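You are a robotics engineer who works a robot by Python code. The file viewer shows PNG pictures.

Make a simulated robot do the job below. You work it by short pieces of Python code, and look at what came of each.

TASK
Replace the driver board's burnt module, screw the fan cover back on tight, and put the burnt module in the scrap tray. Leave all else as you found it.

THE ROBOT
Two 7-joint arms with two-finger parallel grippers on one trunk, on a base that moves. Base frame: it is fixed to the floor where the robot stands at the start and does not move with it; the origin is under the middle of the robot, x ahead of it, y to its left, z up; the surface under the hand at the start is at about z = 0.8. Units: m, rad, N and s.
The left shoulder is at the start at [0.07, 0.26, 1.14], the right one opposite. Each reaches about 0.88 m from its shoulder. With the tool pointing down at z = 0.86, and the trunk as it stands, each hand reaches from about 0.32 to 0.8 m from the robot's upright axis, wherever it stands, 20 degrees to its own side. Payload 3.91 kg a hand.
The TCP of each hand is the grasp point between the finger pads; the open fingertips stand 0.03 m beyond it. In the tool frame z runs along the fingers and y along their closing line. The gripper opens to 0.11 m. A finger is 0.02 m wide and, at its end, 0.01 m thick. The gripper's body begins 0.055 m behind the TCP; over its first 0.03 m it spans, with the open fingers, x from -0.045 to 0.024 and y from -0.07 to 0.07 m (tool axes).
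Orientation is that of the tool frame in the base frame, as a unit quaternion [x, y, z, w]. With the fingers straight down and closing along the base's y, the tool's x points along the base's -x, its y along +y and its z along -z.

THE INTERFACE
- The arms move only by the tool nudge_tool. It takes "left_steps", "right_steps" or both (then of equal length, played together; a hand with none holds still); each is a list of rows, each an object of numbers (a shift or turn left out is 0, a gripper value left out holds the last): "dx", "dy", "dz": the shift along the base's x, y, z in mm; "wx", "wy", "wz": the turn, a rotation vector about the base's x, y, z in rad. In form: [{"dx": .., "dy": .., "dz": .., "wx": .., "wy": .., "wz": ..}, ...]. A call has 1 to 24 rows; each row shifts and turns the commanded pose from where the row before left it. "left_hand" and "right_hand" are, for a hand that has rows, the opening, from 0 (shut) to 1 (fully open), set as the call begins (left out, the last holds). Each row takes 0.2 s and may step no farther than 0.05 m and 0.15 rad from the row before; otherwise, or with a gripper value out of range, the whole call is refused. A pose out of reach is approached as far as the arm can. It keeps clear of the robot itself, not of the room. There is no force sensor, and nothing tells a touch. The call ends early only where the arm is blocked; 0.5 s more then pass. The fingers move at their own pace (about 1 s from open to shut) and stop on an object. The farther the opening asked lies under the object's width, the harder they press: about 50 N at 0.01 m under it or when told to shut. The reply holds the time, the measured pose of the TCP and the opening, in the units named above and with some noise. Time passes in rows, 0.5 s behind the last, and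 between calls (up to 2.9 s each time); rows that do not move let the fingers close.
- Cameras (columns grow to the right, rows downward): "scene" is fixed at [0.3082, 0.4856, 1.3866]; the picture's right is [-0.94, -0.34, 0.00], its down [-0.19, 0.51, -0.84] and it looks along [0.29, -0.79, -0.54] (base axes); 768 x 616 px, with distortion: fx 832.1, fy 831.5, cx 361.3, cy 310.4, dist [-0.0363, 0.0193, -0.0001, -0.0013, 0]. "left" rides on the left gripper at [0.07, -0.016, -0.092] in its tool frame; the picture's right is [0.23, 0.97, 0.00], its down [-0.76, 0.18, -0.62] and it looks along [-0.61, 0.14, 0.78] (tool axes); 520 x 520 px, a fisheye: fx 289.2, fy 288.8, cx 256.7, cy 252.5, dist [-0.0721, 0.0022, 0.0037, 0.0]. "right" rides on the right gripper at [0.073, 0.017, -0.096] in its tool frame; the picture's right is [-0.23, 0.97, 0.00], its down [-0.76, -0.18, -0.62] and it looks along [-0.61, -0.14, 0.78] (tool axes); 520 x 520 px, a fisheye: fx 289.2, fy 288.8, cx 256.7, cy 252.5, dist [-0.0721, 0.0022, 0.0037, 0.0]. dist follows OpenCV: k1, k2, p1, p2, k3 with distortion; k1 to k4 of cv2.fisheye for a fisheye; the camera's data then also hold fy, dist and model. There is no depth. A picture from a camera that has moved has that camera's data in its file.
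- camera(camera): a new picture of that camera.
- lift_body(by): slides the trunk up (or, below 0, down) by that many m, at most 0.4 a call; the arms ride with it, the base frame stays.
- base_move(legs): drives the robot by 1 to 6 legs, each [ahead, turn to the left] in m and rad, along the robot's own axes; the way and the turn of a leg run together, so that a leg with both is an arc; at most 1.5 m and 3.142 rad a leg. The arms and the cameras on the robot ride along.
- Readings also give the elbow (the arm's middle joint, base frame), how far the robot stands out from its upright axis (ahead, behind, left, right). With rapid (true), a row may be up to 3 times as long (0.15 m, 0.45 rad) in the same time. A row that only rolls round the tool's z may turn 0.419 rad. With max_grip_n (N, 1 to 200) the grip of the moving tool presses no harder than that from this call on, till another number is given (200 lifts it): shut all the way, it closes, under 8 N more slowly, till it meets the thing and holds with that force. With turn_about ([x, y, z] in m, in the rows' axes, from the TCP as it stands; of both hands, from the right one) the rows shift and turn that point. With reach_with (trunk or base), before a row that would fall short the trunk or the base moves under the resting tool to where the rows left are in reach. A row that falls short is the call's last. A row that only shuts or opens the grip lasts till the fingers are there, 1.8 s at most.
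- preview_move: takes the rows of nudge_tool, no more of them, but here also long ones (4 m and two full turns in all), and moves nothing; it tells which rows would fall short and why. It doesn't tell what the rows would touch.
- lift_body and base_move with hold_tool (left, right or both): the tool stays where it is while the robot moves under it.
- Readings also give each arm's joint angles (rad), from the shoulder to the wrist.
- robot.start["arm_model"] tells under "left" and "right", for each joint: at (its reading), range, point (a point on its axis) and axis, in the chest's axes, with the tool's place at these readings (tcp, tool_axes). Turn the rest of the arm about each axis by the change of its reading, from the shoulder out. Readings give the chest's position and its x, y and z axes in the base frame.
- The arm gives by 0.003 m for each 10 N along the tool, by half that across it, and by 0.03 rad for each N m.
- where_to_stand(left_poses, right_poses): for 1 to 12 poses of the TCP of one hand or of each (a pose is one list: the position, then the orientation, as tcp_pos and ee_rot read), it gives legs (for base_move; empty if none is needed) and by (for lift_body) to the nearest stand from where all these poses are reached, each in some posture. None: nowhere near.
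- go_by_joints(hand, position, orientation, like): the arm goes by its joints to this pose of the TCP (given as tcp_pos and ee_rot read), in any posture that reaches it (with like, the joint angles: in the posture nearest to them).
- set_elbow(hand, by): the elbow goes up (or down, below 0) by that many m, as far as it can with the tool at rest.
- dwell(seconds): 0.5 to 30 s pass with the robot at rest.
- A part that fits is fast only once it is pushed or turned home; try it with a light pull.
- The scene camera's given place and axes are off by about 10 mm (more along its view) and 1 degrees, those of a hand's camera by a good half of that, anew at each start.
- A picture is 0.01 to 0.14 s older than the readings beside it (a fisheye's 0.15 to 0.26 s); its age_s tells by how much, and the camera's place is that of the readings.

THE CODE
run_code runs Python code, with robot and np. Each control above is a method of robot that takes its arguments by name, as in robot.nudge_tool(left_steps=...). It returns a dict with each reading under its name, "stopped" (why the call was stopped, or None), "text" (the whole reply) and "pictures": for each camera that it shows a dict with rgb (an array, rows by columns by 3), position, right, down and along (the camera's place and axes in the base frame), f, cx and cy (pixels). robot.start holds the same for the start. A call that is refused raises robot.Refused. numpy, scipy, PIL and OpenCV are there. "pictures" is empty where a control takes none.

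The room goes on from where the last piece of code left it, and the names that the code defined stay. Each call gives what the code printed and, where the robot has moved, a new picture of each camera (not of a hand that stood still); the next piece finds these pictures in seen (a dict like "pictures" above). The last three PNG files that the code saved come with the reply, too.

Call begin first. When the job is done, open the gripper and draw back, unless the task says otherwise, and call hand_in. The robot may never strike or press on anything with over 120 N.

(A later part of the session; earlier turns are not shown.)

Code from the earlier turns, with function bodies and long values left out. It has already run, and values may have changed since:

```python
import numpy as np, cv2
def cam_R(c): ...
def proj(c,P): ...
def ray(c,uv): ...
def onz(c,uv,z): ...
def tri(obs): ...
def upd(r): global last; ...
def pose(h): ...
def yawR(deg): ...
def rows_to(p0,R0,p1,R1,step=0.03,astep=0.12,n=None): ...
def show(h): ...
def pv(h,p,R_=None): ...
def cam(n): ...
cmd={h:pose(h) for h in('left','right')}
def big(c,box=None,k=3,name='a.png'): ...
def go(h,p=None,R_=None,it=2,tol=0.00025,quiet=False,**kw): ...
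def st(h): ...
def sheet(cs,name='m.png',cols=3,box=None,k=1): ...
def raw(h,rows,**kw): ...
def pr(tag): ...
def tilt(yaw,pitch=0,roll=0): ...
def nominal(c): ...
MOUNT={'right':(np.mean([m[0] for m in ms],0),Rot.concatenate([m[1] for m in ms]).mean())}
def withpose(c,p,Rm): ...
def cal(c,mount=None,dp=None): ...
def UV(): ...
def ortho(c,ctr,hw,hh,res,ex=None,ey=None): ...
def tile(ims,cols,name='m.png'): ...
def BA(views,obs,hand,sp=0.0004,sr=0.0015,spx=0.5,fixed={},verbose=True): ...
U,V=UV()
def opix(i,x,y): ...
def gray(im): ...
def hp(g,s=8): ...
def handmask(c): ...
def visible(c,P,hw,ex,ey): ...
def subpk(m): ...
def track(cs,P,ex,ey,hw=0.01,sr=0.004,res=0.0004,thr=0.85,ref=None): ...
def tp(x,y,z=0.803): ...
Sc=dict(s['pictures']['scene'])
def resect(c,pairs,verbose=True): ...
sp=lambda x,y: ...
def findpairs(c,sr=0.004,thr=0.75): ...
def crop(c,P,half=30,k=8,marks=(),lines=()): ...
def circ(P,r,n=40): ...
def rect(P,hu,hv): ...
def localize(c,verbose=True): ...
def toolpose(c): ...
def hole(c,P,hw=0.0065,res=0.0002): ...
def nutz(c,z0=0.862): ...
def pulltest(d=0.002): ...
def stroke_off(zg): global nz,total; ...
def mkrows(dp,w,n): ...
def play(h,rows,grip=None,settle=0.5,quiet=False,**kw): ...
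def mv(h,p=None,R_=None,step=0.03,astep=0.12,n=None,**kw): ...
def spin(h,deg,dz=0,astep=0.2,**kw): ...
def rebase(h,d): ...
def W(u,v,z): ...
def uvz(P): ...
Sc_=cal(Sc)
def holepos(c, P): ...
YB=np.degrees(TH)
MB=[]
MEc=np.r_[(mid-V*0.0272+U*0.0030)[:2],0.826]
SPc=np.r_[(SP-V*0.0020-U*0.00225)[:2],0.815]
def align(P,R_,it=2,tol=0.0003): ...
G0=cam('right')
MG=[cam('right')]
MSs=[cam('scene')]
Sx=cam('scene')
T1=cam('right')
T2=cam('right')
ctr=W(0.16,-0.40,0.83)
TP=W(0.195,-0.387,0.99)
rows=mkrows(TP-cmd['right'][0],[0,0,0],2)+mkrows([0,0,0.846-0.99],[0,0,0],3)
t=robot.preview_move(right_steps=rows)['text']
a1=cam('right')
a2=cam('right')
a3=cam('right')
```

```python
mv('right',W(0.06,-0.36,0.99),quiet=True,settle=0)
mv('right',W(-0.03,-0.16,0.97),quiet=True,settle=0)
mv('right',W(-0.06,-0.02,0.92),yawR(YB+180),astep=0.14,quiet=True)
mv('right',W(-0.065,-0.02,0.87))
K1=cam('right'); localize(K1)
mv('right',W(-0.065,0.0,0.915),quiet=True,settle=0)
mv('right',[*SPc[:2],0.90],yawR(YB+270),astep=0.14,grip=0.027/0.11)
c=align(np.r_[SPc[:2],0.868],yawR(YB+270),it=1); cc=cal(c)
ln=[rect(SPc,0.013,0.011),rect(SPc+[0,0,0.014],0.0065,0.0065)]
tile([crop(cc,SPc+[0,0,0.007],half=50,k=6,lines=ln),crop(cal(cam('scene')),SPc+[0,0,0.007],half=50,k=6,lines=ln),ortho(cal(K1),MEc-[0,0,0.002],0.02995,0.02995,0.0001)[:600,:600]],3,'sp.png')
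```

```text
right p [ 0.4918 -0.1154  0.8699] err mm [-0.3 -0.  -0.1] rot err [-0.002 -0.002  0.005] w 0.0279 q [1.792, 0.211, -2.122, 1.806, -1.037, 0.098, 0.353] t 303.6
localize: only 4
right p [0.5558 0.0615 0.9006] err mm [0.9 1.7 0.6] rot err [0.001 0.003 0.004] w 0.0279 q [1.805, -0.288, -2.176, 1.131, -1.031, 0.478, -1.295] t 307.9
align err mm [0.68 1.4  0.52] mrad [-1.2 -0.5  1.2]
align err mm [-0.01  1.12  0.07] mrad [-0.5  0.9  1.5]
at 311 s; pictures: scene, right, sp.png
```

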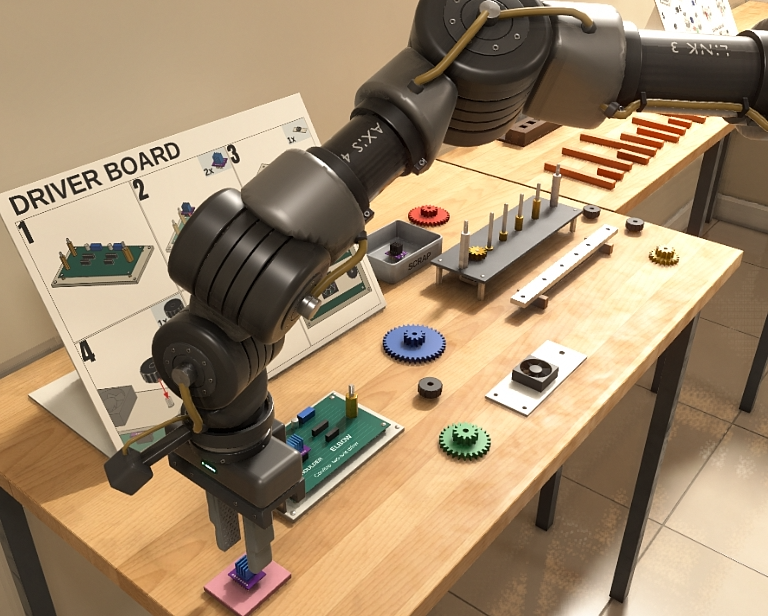

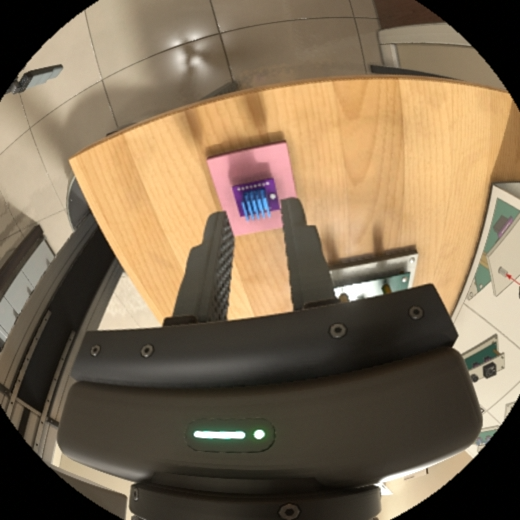

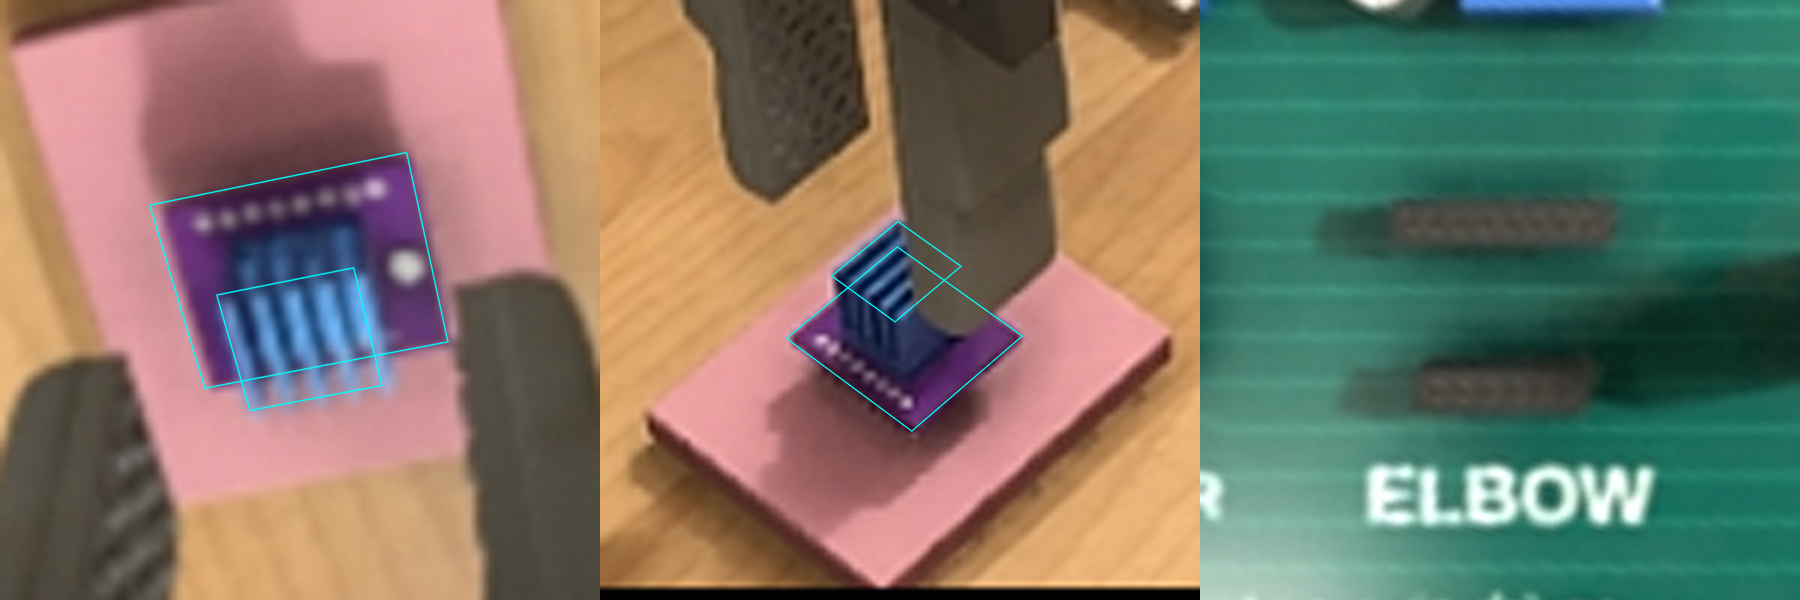

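```python
def toolcam(c):
    return withpose(c,*MOUNT['right'])
def pinrow(c,zt,x0=0.0085,y0=0.0,show_=False):
    """8 solder dots in the tool frame at depth zt: centre x,y (mm), angle (mrad), pitch, score"""
    tc=toolcam(c); res=0.0001
    ex=np.array([0,1.,0]); ey=np.array([-1.,0,0])
    im=ortho(tc,[x0,y0,zt],0.015,0.006,res,ex,ey); g_=im[...,1].astype(np.float32)
    g_=cv2.GaussianBlur(g_,(0,0),2)-cv2.GaussianBlur(g_,(0,0),12)
    from scipy.ndimage import map_coordinates
    from scipy.optimize import minimize
    k=np.arange(8)-3.5
    def sc(q):
        cx,cy,a,pt=q
        X=cx+k*pt*np.cos(a); Y=cy+k*pt*np.sin(a)
        on=map_coordinates(g_,[Y,X],order=1,mode='nearest')
        return -np.tanh(on/40).mean()
    best=min(((sc([cx,cy,0,25.4]),cx,cy) for cx in range(120,181,2) for cy in range(30,91,2)))
    r=minimize(lambda q:sc([q[0],q[1],q[2]/100,q[3]]),[best[1],best[2],0,25.4],method='Nelder-Mead',options=dict(initial_simplex=np.array([best[1],best[2],0,25.4])+np.vstack([np.zeros(4),np.diag([2,2,2,0.3])]),xatol=0.01,fatol=1e-5))
    cx,cy,a,pt=r.x
    out=np.array([(x0-(cy*res-0.006))*1000,(y0+cx*res-0.015)*1000,a*10,pt/10,-r.fun])
    if show_:
        im=cv2.resize(im,None,fx=2,fy=2)
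        for kk in k: cv2.circle(im,(int(2*(cx+kk*pt*np.cos(a/100))),int(2*(cy+kk*pt*np.sin(a/100)))),2,(255,0,0),-1)
        return out,im
    return out
ims=[]
for nm,c_,zt in [('G0',G0,0.033)]+[(f'MG{i}',m_,0.033) for i,m_ in enumerate(MG)]+[('spare',c,0.053)]:
    o,im=pinrow(c_,zt,show_=True); print(nm,np.round(o,2)); ims.append(im)
tile(ims,3,'pins.png')
```

```text
G0 [ 8.82  0.35 13.33  2.5   0.8 ]
MG0 [ 9.    0.25 -0.08  2.5   0.79]
MG1 [ 9.    0.22 -0.02  2.52  0.77]
MG2 [9.   0.24 0.   2.5  0.77]
MG3 [ 9.    0.25 -0.04  2.5   0.78]
MG4 [ 9.    0.25 -0.05  2.5   0.77]
MG5 [ 8.99  0.25 -1.54  2.5   0.78]
MG6 [ 8.96  0.25 -6.02  2.5   0.76]
spare [ 8.66 -0.    6.35  2.52  0.82]
at 311 s; pictures: pins.png
```

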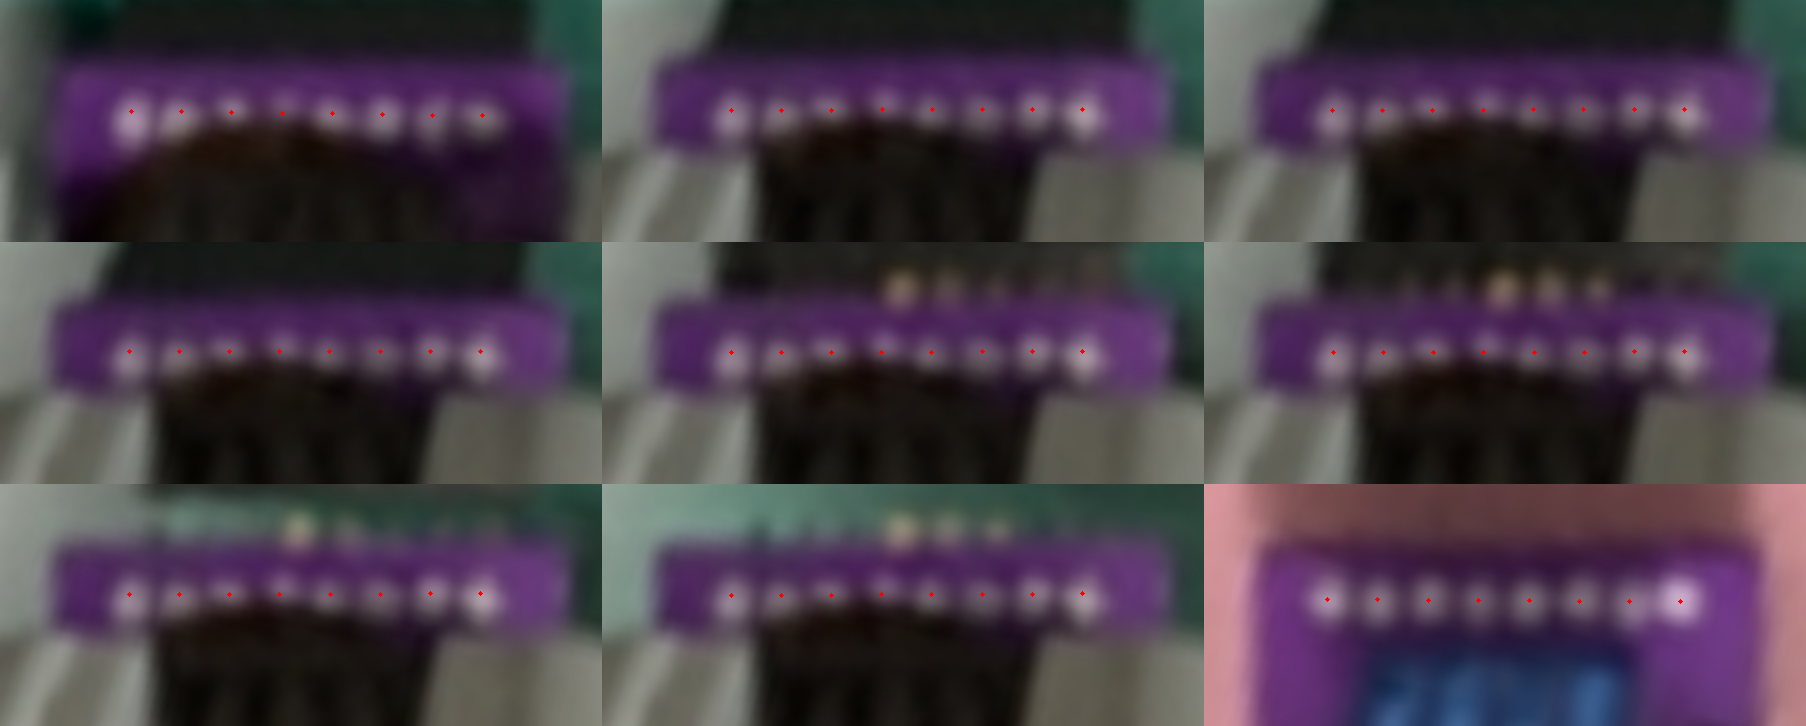

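```python
p=cmd['right'][0].copy()
mv('right',[*p[:2],0.848],step=0.005)
c=cam('right'); print(pinrow(c,0.033))
mv('right',grip=0.0,n=1,max_grip_n=40)
c1=cam('right'); print(pinrow(c1,0.033)); s1=cam('scene')
mv('right',[*p[:2],0.860],step=0.002)
c2=cam('right'); print(pinrow(c2,0.033)); s2=cam('scene')
tile([crop(cal(x),SPc+[0,0,0.004],half=50,k=5) for x in (c1,c2,s1,s2)],2,'sp2.png')
```

```text
right p [0.5548 0.0609 0.8482] err mm [-0.1  1.1  0.2] rot err [0.001 0.003 0.004] w 0.0279 q [1.672, -0.3, -2.164, 1.04, -1.059, 0.389, -1.365] t 312.4
[8.2001 0.1498 0.0586 2.5397 0.8   ]
right p [0.5546 0.0612 0.8478] err mm [-0.3  1.4 -0.2] rot err [0.001 0.003 0.004] w 0.0128 q [1.67, -0.302, -2.166, 1.038, -1.059, 0.389, -1.363] t 314.0
[ 7.8981  0.2331 -0.3011  2.5334  0.6549]
right p [0.5535 0.0613 0.8604] err mm [-1.4  1.5  0.4] rot err [0.001 0.003 0.004] w 0.0128 q [1.695, -0.295, -2.152, 1.058, -1.072, 0.398, -1.36] t 316.2
[ 7.8573  0.2334 -6.455   2.5334  0.6259]
at 316 s; pictures: scene, right, sp2.png
```

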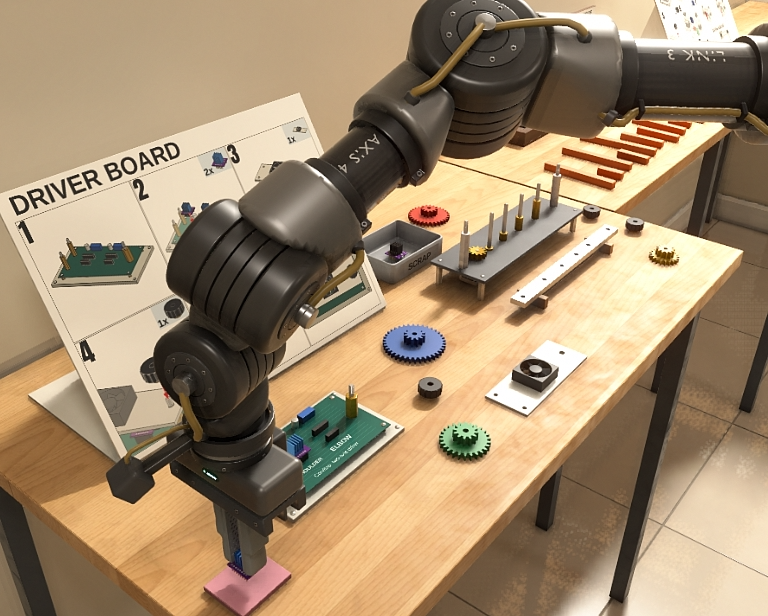

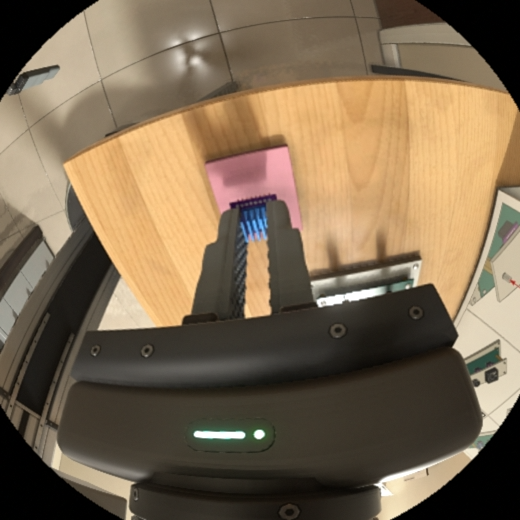

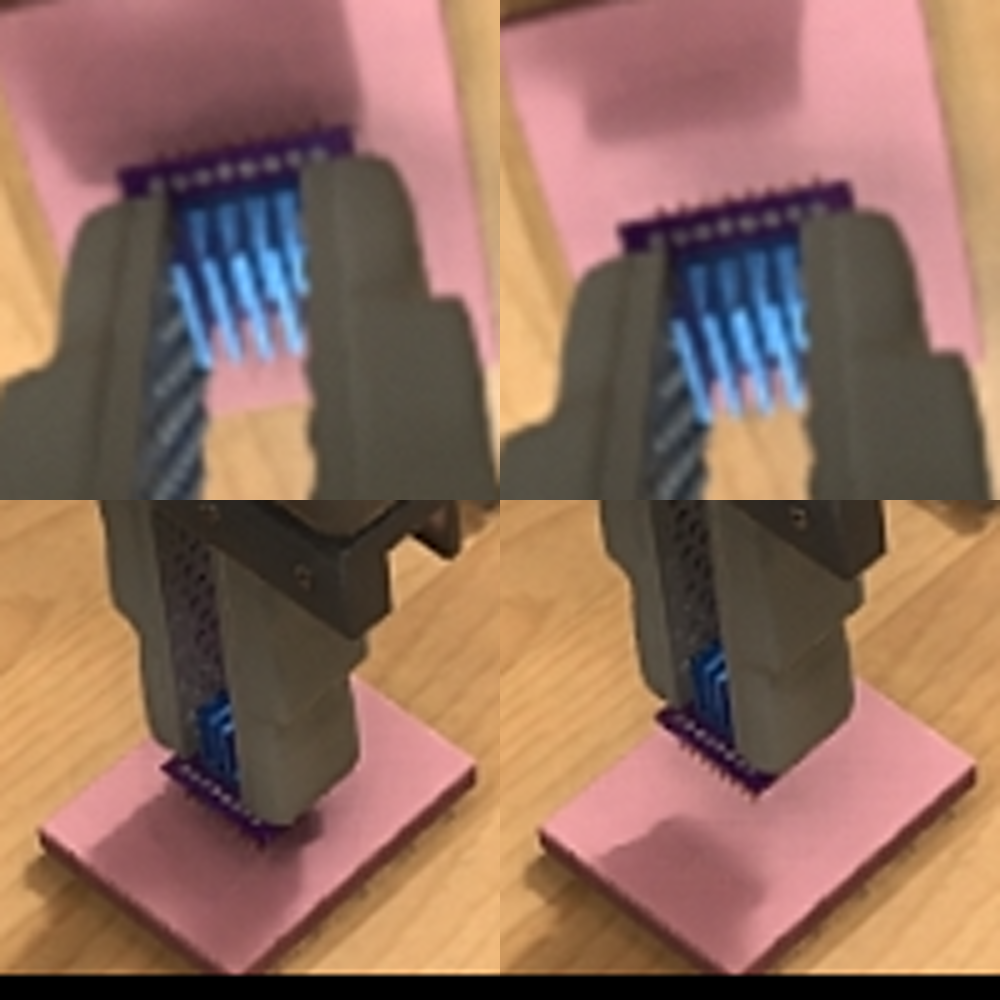

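```python
mv('right',[*p[:2],0.91],step=0.02,quiet=True,settle=0)
rebase('right',[0.0004,0.0015,0.0004])   # undo the local trim made at the spare
mv('right',[*MEc[:2],0.91],yawR(YB+180),astep=0.12)
mv('right',[*MEc[:2],0.881],step=0.01)
h1=cam('right'); localize(h1); s1=cam('scene'); print(pinrow(h1,0.033))
mv('right',[*MEc[:2],0.871],step=0.003)
h2=cam('right'); localize(h2); s2=cam('scene'); print(pinrow(h2,0.033))
Q=MEc+[0,0,0.006]
tile([crop(cal(x),Q,half=30,k=8,lines=[rect(MEc+[0,0,0.012],0.011,0.013)]) for x in (MG[5],MSs[5],h2,s2)],2,'cmp.png')
```

```text
right p [ 0.5546 -0.1353  0.9086] err mm [ 0.2 -0.6 -1.4] rot err [0.003 0.004 0.005] w 0.0128 q [1.785, 0.257, -1.995, 1.571, -1.201, 0.211, 0.099] t 321.1
right p [ 0.5533 -0.1354  0.8808] err mm [-1.1 -0.7 -0.2] rot err [0.003 0.004 0.005] w 0.0128 q [1.731, 0.25, -2.011, 1.548, -1.173, 0.168, 0.087] t 322.6
localize n 19 med px 0.09 dp [-0.2 -0.1 -0.3  3.6  2.3  3.9]
[ 7.9998  0.2032 -0.0377  2.5308  0.6677]
right p [ 0.5531 -0.1341  0.8707] err mm [-1.3  0.6 -0.3] rot err [0.003 0.004 0.005] w 0.0128 q [1.712, 0.246, -2.018, 1.539, -1.162, 0.154, 0.082] t 324.3
localize n 15 med px 0.08 dp [-0.5 -0.4 -0.3  2.1  1.7  4.3]
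[ 8.      0.1992 -0.0705  2.5339  0.6451]
at 324 s; pictures: scene, right, cmp.png
```

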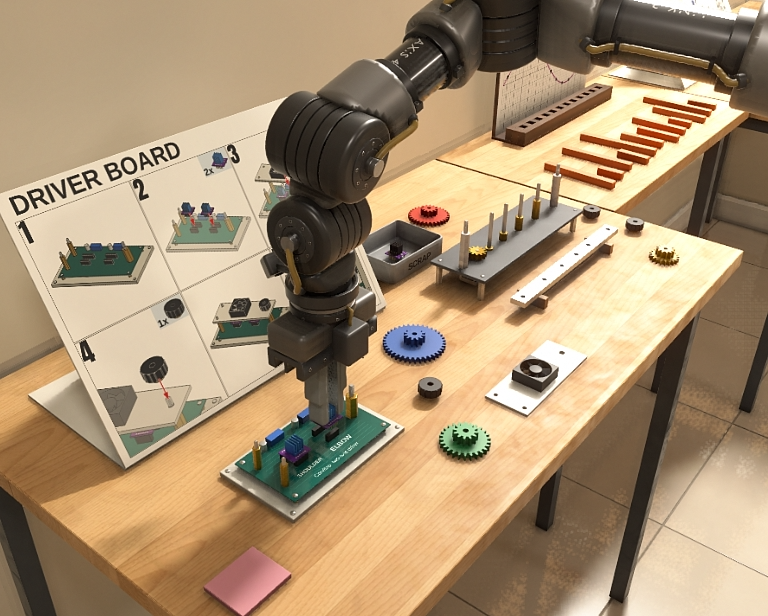

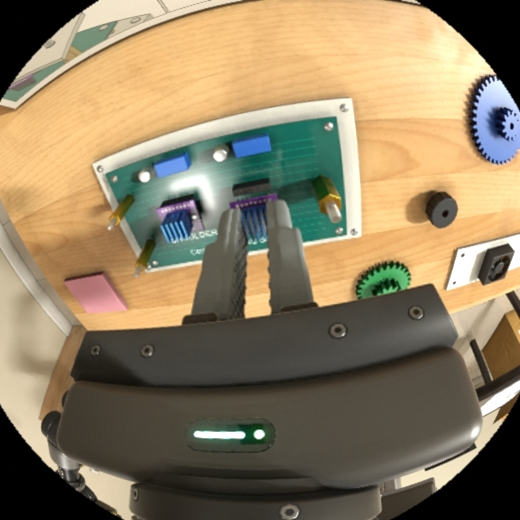

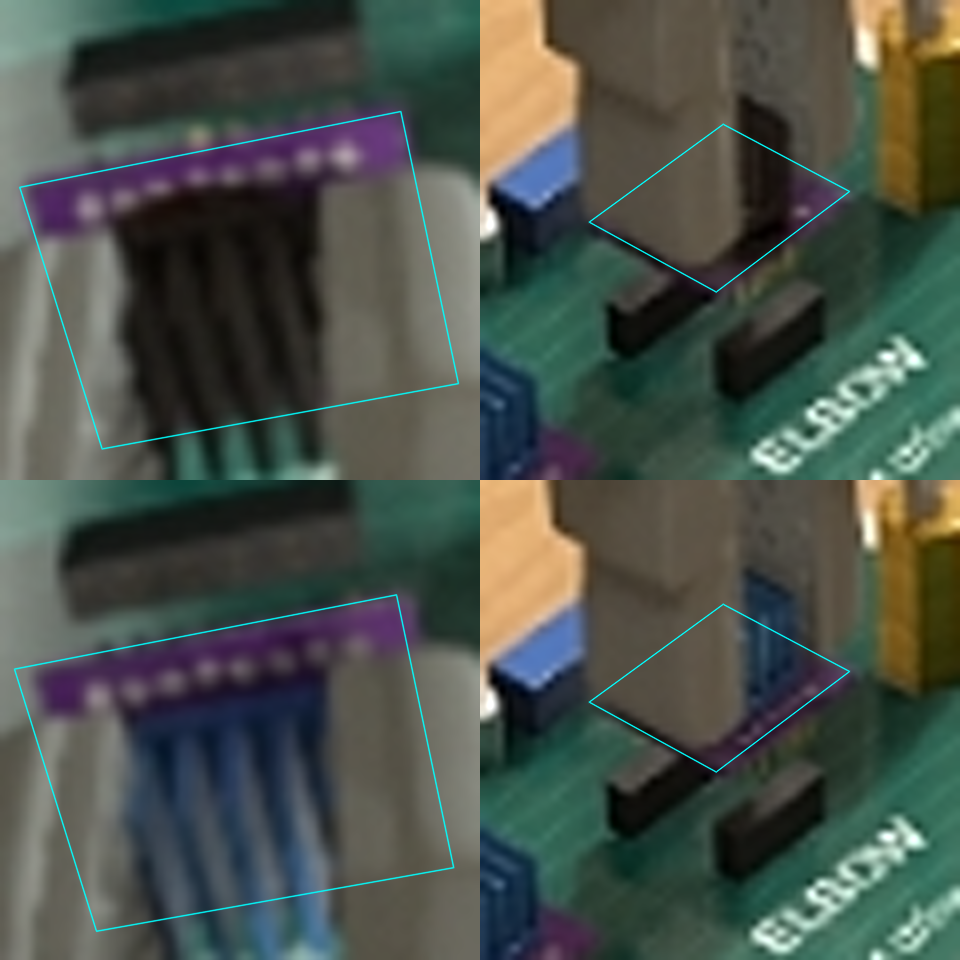

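```python
def rowworld(c,zt=0.033):
    o=pinrow(c,zt); p,R_=toolpose(c); P=p+R_.apply([o[0]/1000,o[1]/1000,zt]); d=P-MEc
    return np.round([d@U*1000,d@V*1000,d[2]*1000],2)
for nm,x in [('G0',G0),('MG0',MG[0]),('MG1',MG[1]),('MG2',MG[2]),('MG3',MG[3]),('MG4',MG[4]),('MG5',MG[5]),('h1',h1),('h2',h2)]: print(nm,rowworld(x))
def gridim(c,z,hw=0.016,hh=0.016):
    im=ortho(cal(c),np.r_[MEc[:2],z],hw,hh,0.00006).astype(np.float32); im=np.clip((im/255)**0.6*255,0,255).astype(np.uint8).copy()
    n=im.shape[0]//2
    for uu in (-8.5,8.5): cv2.line(im,(0,int(round(n-uu/0.06))),(40,int(round(n-uu/0.06))),(255,0,0),1); cv2.line(im,(2*n-40,int(round(n-uu/0.06))),(2*n,int(round(n-uu/0.06))),(255,0,0),1)
    for vv in (-11,0,11): cv2.line(im,(int(round(n-vv/0.06)),0),(int(round(n-vv/0.06)),60),(255,0,0),1)
    return im
tile([gridim(h1,0.8244),gridim(h2,0.8244),gridim(Sx,0.8244),gridim(G0,0.826),gridim(MB[0],0.826),gridim(h2,0.838)],3,'grid.png')
```

```text
G0 [ 9.36  0.11 -0.18]
MG0 [ 9.39  0.11 -0.13]
MG1 [9.38 0.04 0.21]
MG2 [ 9.31 -0.15  1.11]
MG3 [ 9.36 -0.41  6.26]
MG4 [ 9.78 -0.68  7.42]
MG5 [ 8.73  0.03 12.06]
h1 [ 7.69 -0.23 21.61]
h2 [ 7.54 -0.75 11.65]
at 324 s; pictures: grid.png
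```

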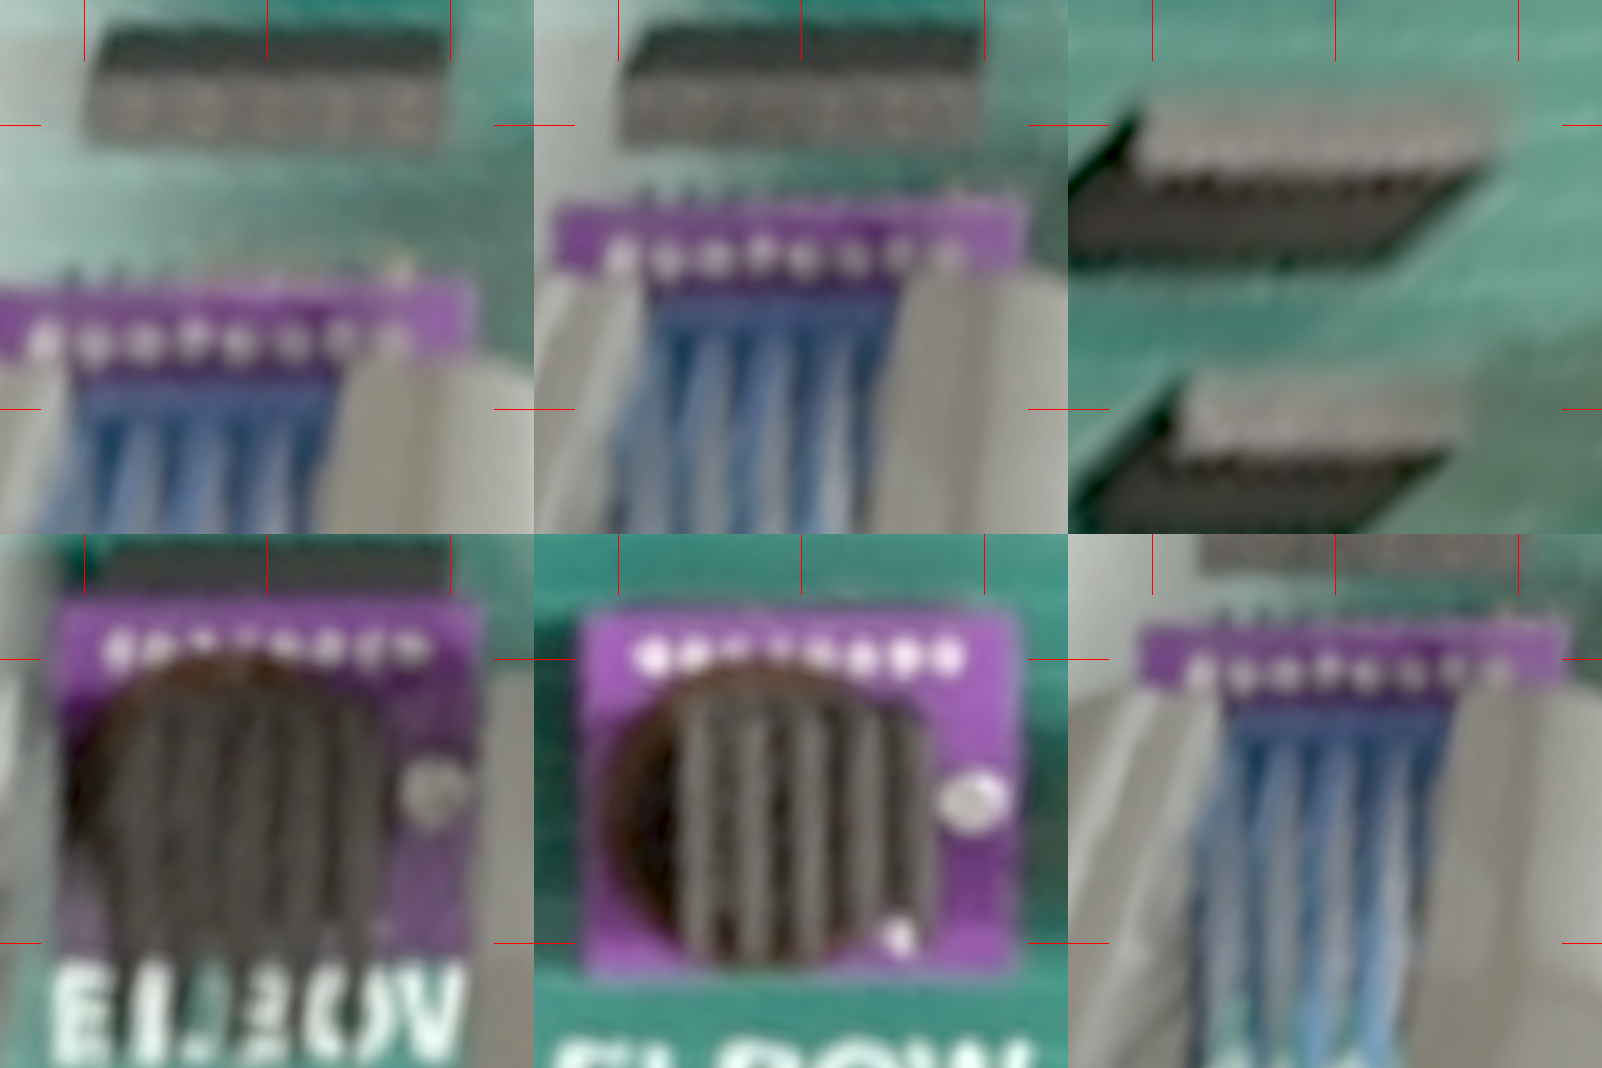

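```python
IP=MEc+0.0014*U+0.00085*V
mv('right',[*IP[:2],0.868],step=0.002)
h=cam('right'); localize(h); print(rowworld(h)); s3=cam('scene')
tile([gridim(h,0.8244),gridim(h,0.826+0.009),crop(cal(s3),Q,half=33,k=8)[:528,:528].repeat(1,0)][:2]+[np.pad(crop(cal(s3),Q,half=33,k=8),((0,6),(0,6),(0,0)))],3,'grid.png')
```

```text
right p [ 0.5565 -0.1355  0.8685] err mm [ 0.5 -1.1  0.5] rot err [0.003 0.004 0.005] w 0.0128 q [1.707, 0.243, -2.019, 1.527, -1.159, 0.154, 0.073] t 325.4
localize n 15 med px 0.14 dp [-0.2 -0.7 -0.   3.4  1.9  4.2]
[9.34 0.01 8.93]
at 325 s; pictures: scene, grid.png
```

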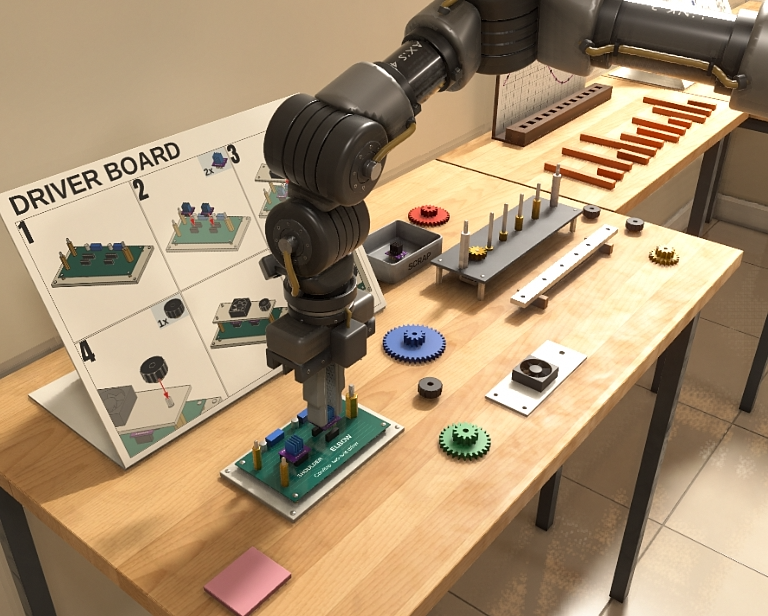

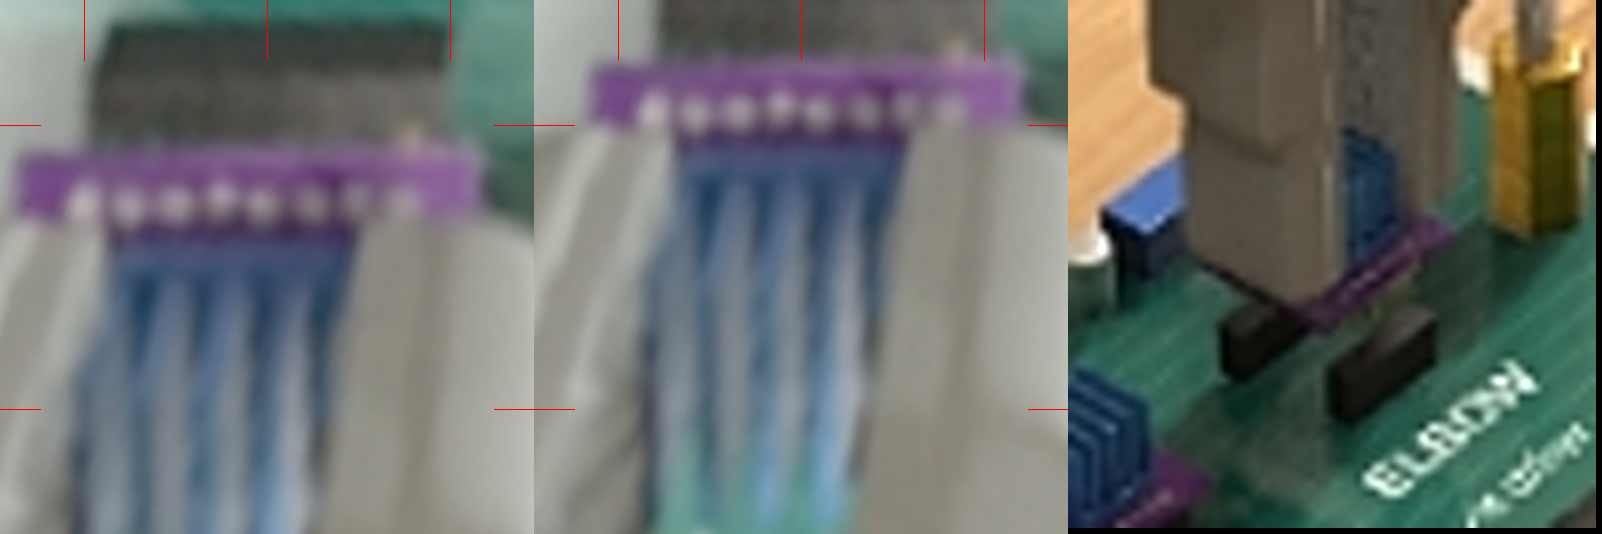

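```python
IP=IP-0.0003*U+0.0001*V
HI=[];SI=[]
for z in (0.8655,0.8635,0.8615):
    mv('right',[*IP[:2],z],step=0.001,quiet=True)
    h=cam('right'); localize(h); HI.append(h); SI.append(cam('scene')); rw=rowworld(h); print(z,rw,np.round(pinrow(h,0.033),2))
    if rw[2]-(z-0.859)*1000>1.2: print('held up'); break
tile([crop(cal(x),Q,half=30,k=8) for x in HI+SI],len(HI),'ins.png')
```

```text
localize n 15 med px 0.16 dp [ 0.2 -0.9 -0.1  3.4  0.7  4.1]
0.8655 [9.52 0.16 6.35] [8.   0.18 0.03 2.53 0.69]
localize n 16 med px 0.13 dp [-0.3 -0.2  0.5  3.3  2.4  3.8]
0.8635 [8.78 0.62 4.96] [ 8.    0.19 -0.1   2.53  0.68]
localize n 15 med px 0.09 dp [-0.3 -0.   1.6  3.   1.8  3.9]
0.8615 [8.77 0.74 4.1 ] [ 8.    0.18 -0.05  2.54  0.66]
held up
at 329 s; pictures: scene, right, ins.png
```

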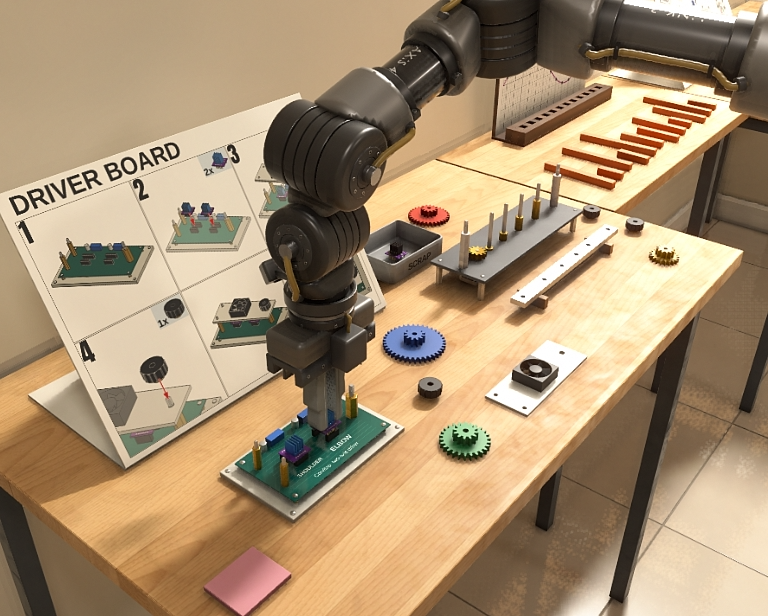

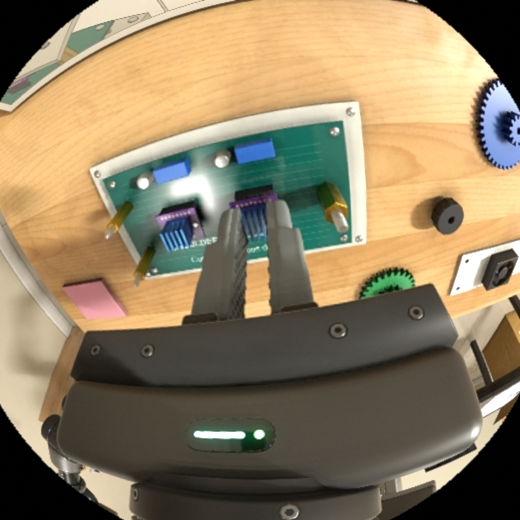

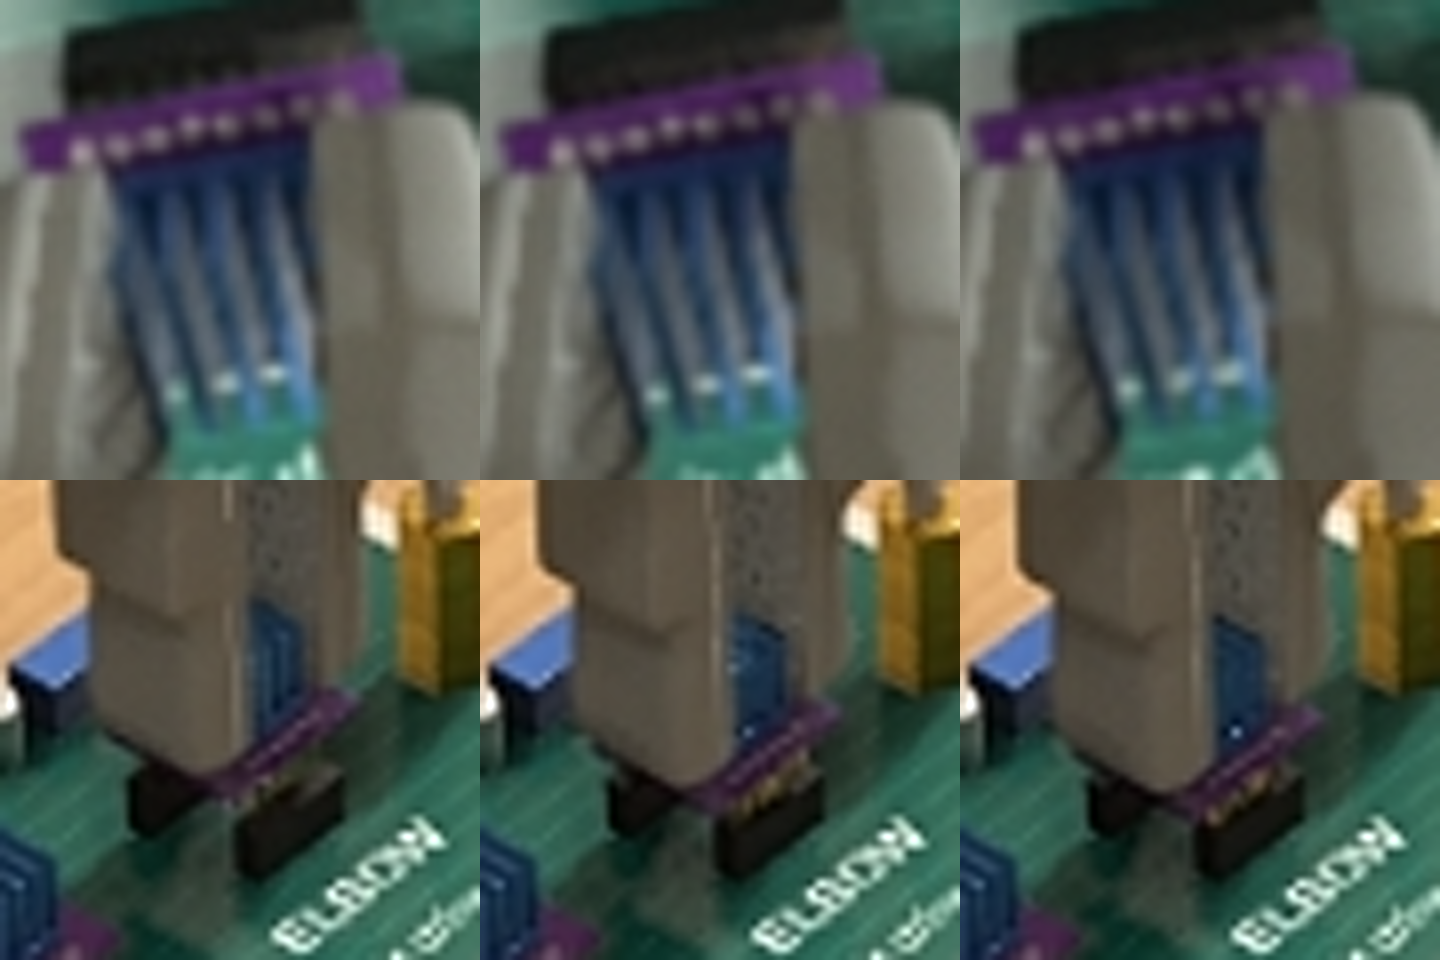

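```python
IP=IP-0.0002*V
HI=[];SI=[]
for z in (0.860,0.8585,0.857,0.8555):
    mv('right',[*IP[:2],z],step=0.001,quiet=True)
    h=cam('right'); localize(h); HI.append(h); SI.append(cam('scene')); rw=rowworld(h); print(z,rw,np.round(pinrow(h,0.033),2))
    if rw[2]-(z-0.859)*1000>5.5: print('held up'); break
tile([crop(cal(x),Q,half=30,k=7,lines=[rect(MEc,0.011,0.013)]) for x in HI+SI],len(HI),'ins.png')
```

```text
localize n 12 med px 0.15 dp [-0.3  0.5  2.1 -0.5 -2.   4.5]
0.86 [8.65 0.91 3.1 ] [ 8.    0.19 -0.03  2.53  0.65]
localize n 9 med px 0.13 dp [-0.4  0.3  3.3  0.5 -2.3  4.1]
0.8585 [8.69 0.77 2.8 ] [ 8.    0.2  -0.21  2.52  0.67]
localize n 8 med px 0.15 dp [-0.7  0.   3.3  1.1 -6.2  3.6]
0.857 [8.63 0.44 1.36] [ 8.03  0.2  -7.58  2.52  0.66]
localize n 7 med px 0.07 dp [-0.7 -0.   4.4  1.3 -5.4  3.4]
0.8555 [8.65 0.38 0.96] [ 8.04  0.2  -5.65  2.53  0.68]
at 334 s; pictures: scene, right, ins.png
```

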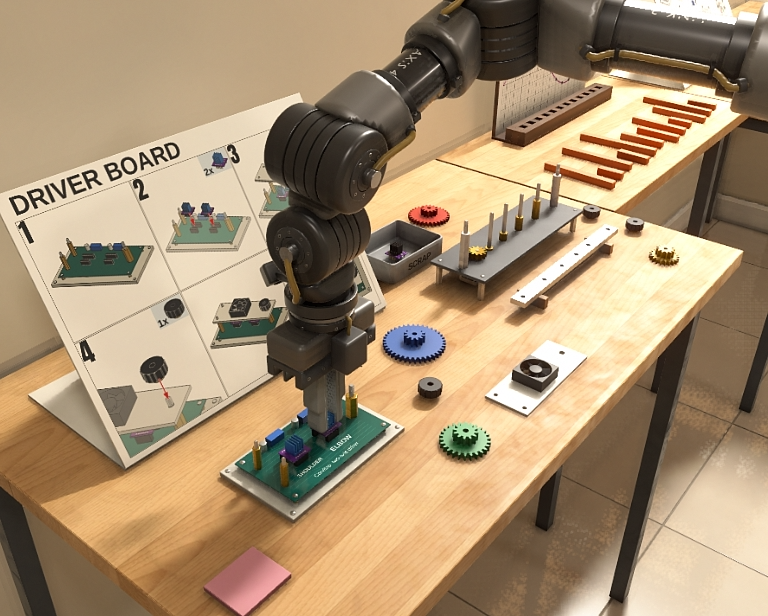

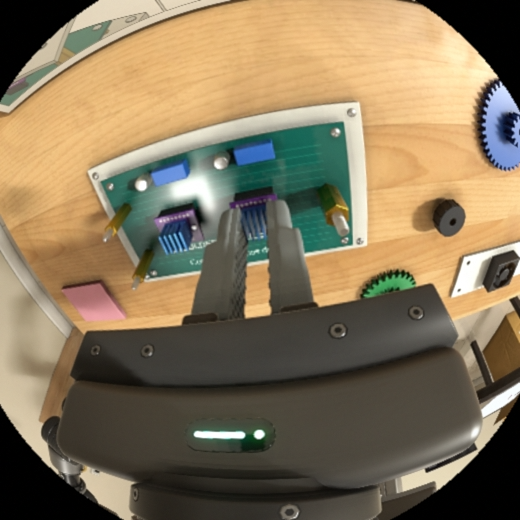

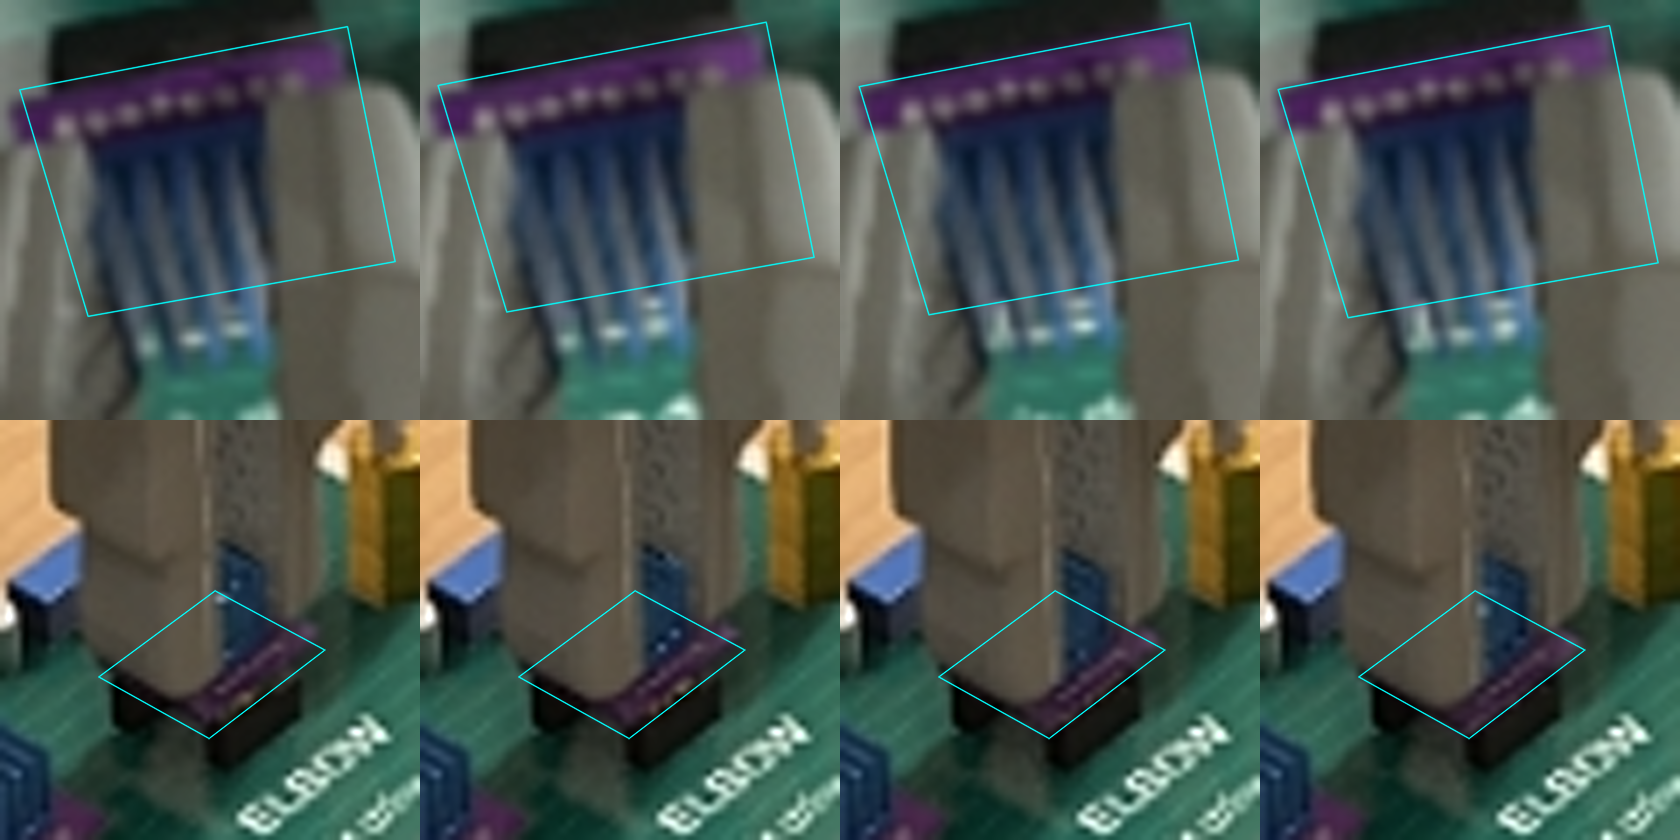

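```python
HI=[];SI=[]
for z in (0.854,0.8525,0.851):
    mv('right',[*IP[:2],z],step=0.001,quiet=True)
    h=cam('right'); localize(h); HI.append(h); SI.append(cam('scene')); rw=rowworld(h); print(z,rw,np.round(pinrow(h,0.033),2))
tile([crop(cal(x),Q,half=30,k=7,lines=[rect(MEc,0.011,0.013)]) for x in HI+[MG[0]]+SI+[MSs[0]]],4,'ins.png')
```

```text
localize n 7 med px 0.06 dp [-0.6  0.   3.4 -0.  -5.6  2.9]
0.854 [ 8.69  0.43 -1.57] [ 8.04  0.19 -7.    2.54  0.67]
localize n 6 med px 0.08 dp [-0.7 -0.1  4.8  2.  -7.4  2.9]
0.8525 [ 8.67  0.34 -1.68] [ 8.04  0.2  -6.61  2.53  0.68]
localize: only 2
0.851 [ 9.1   0.52 -8.02] [ 8.03  0.21 -7.93  2.54  0.71]
at 337 s; pictures: scene, ins.png
```

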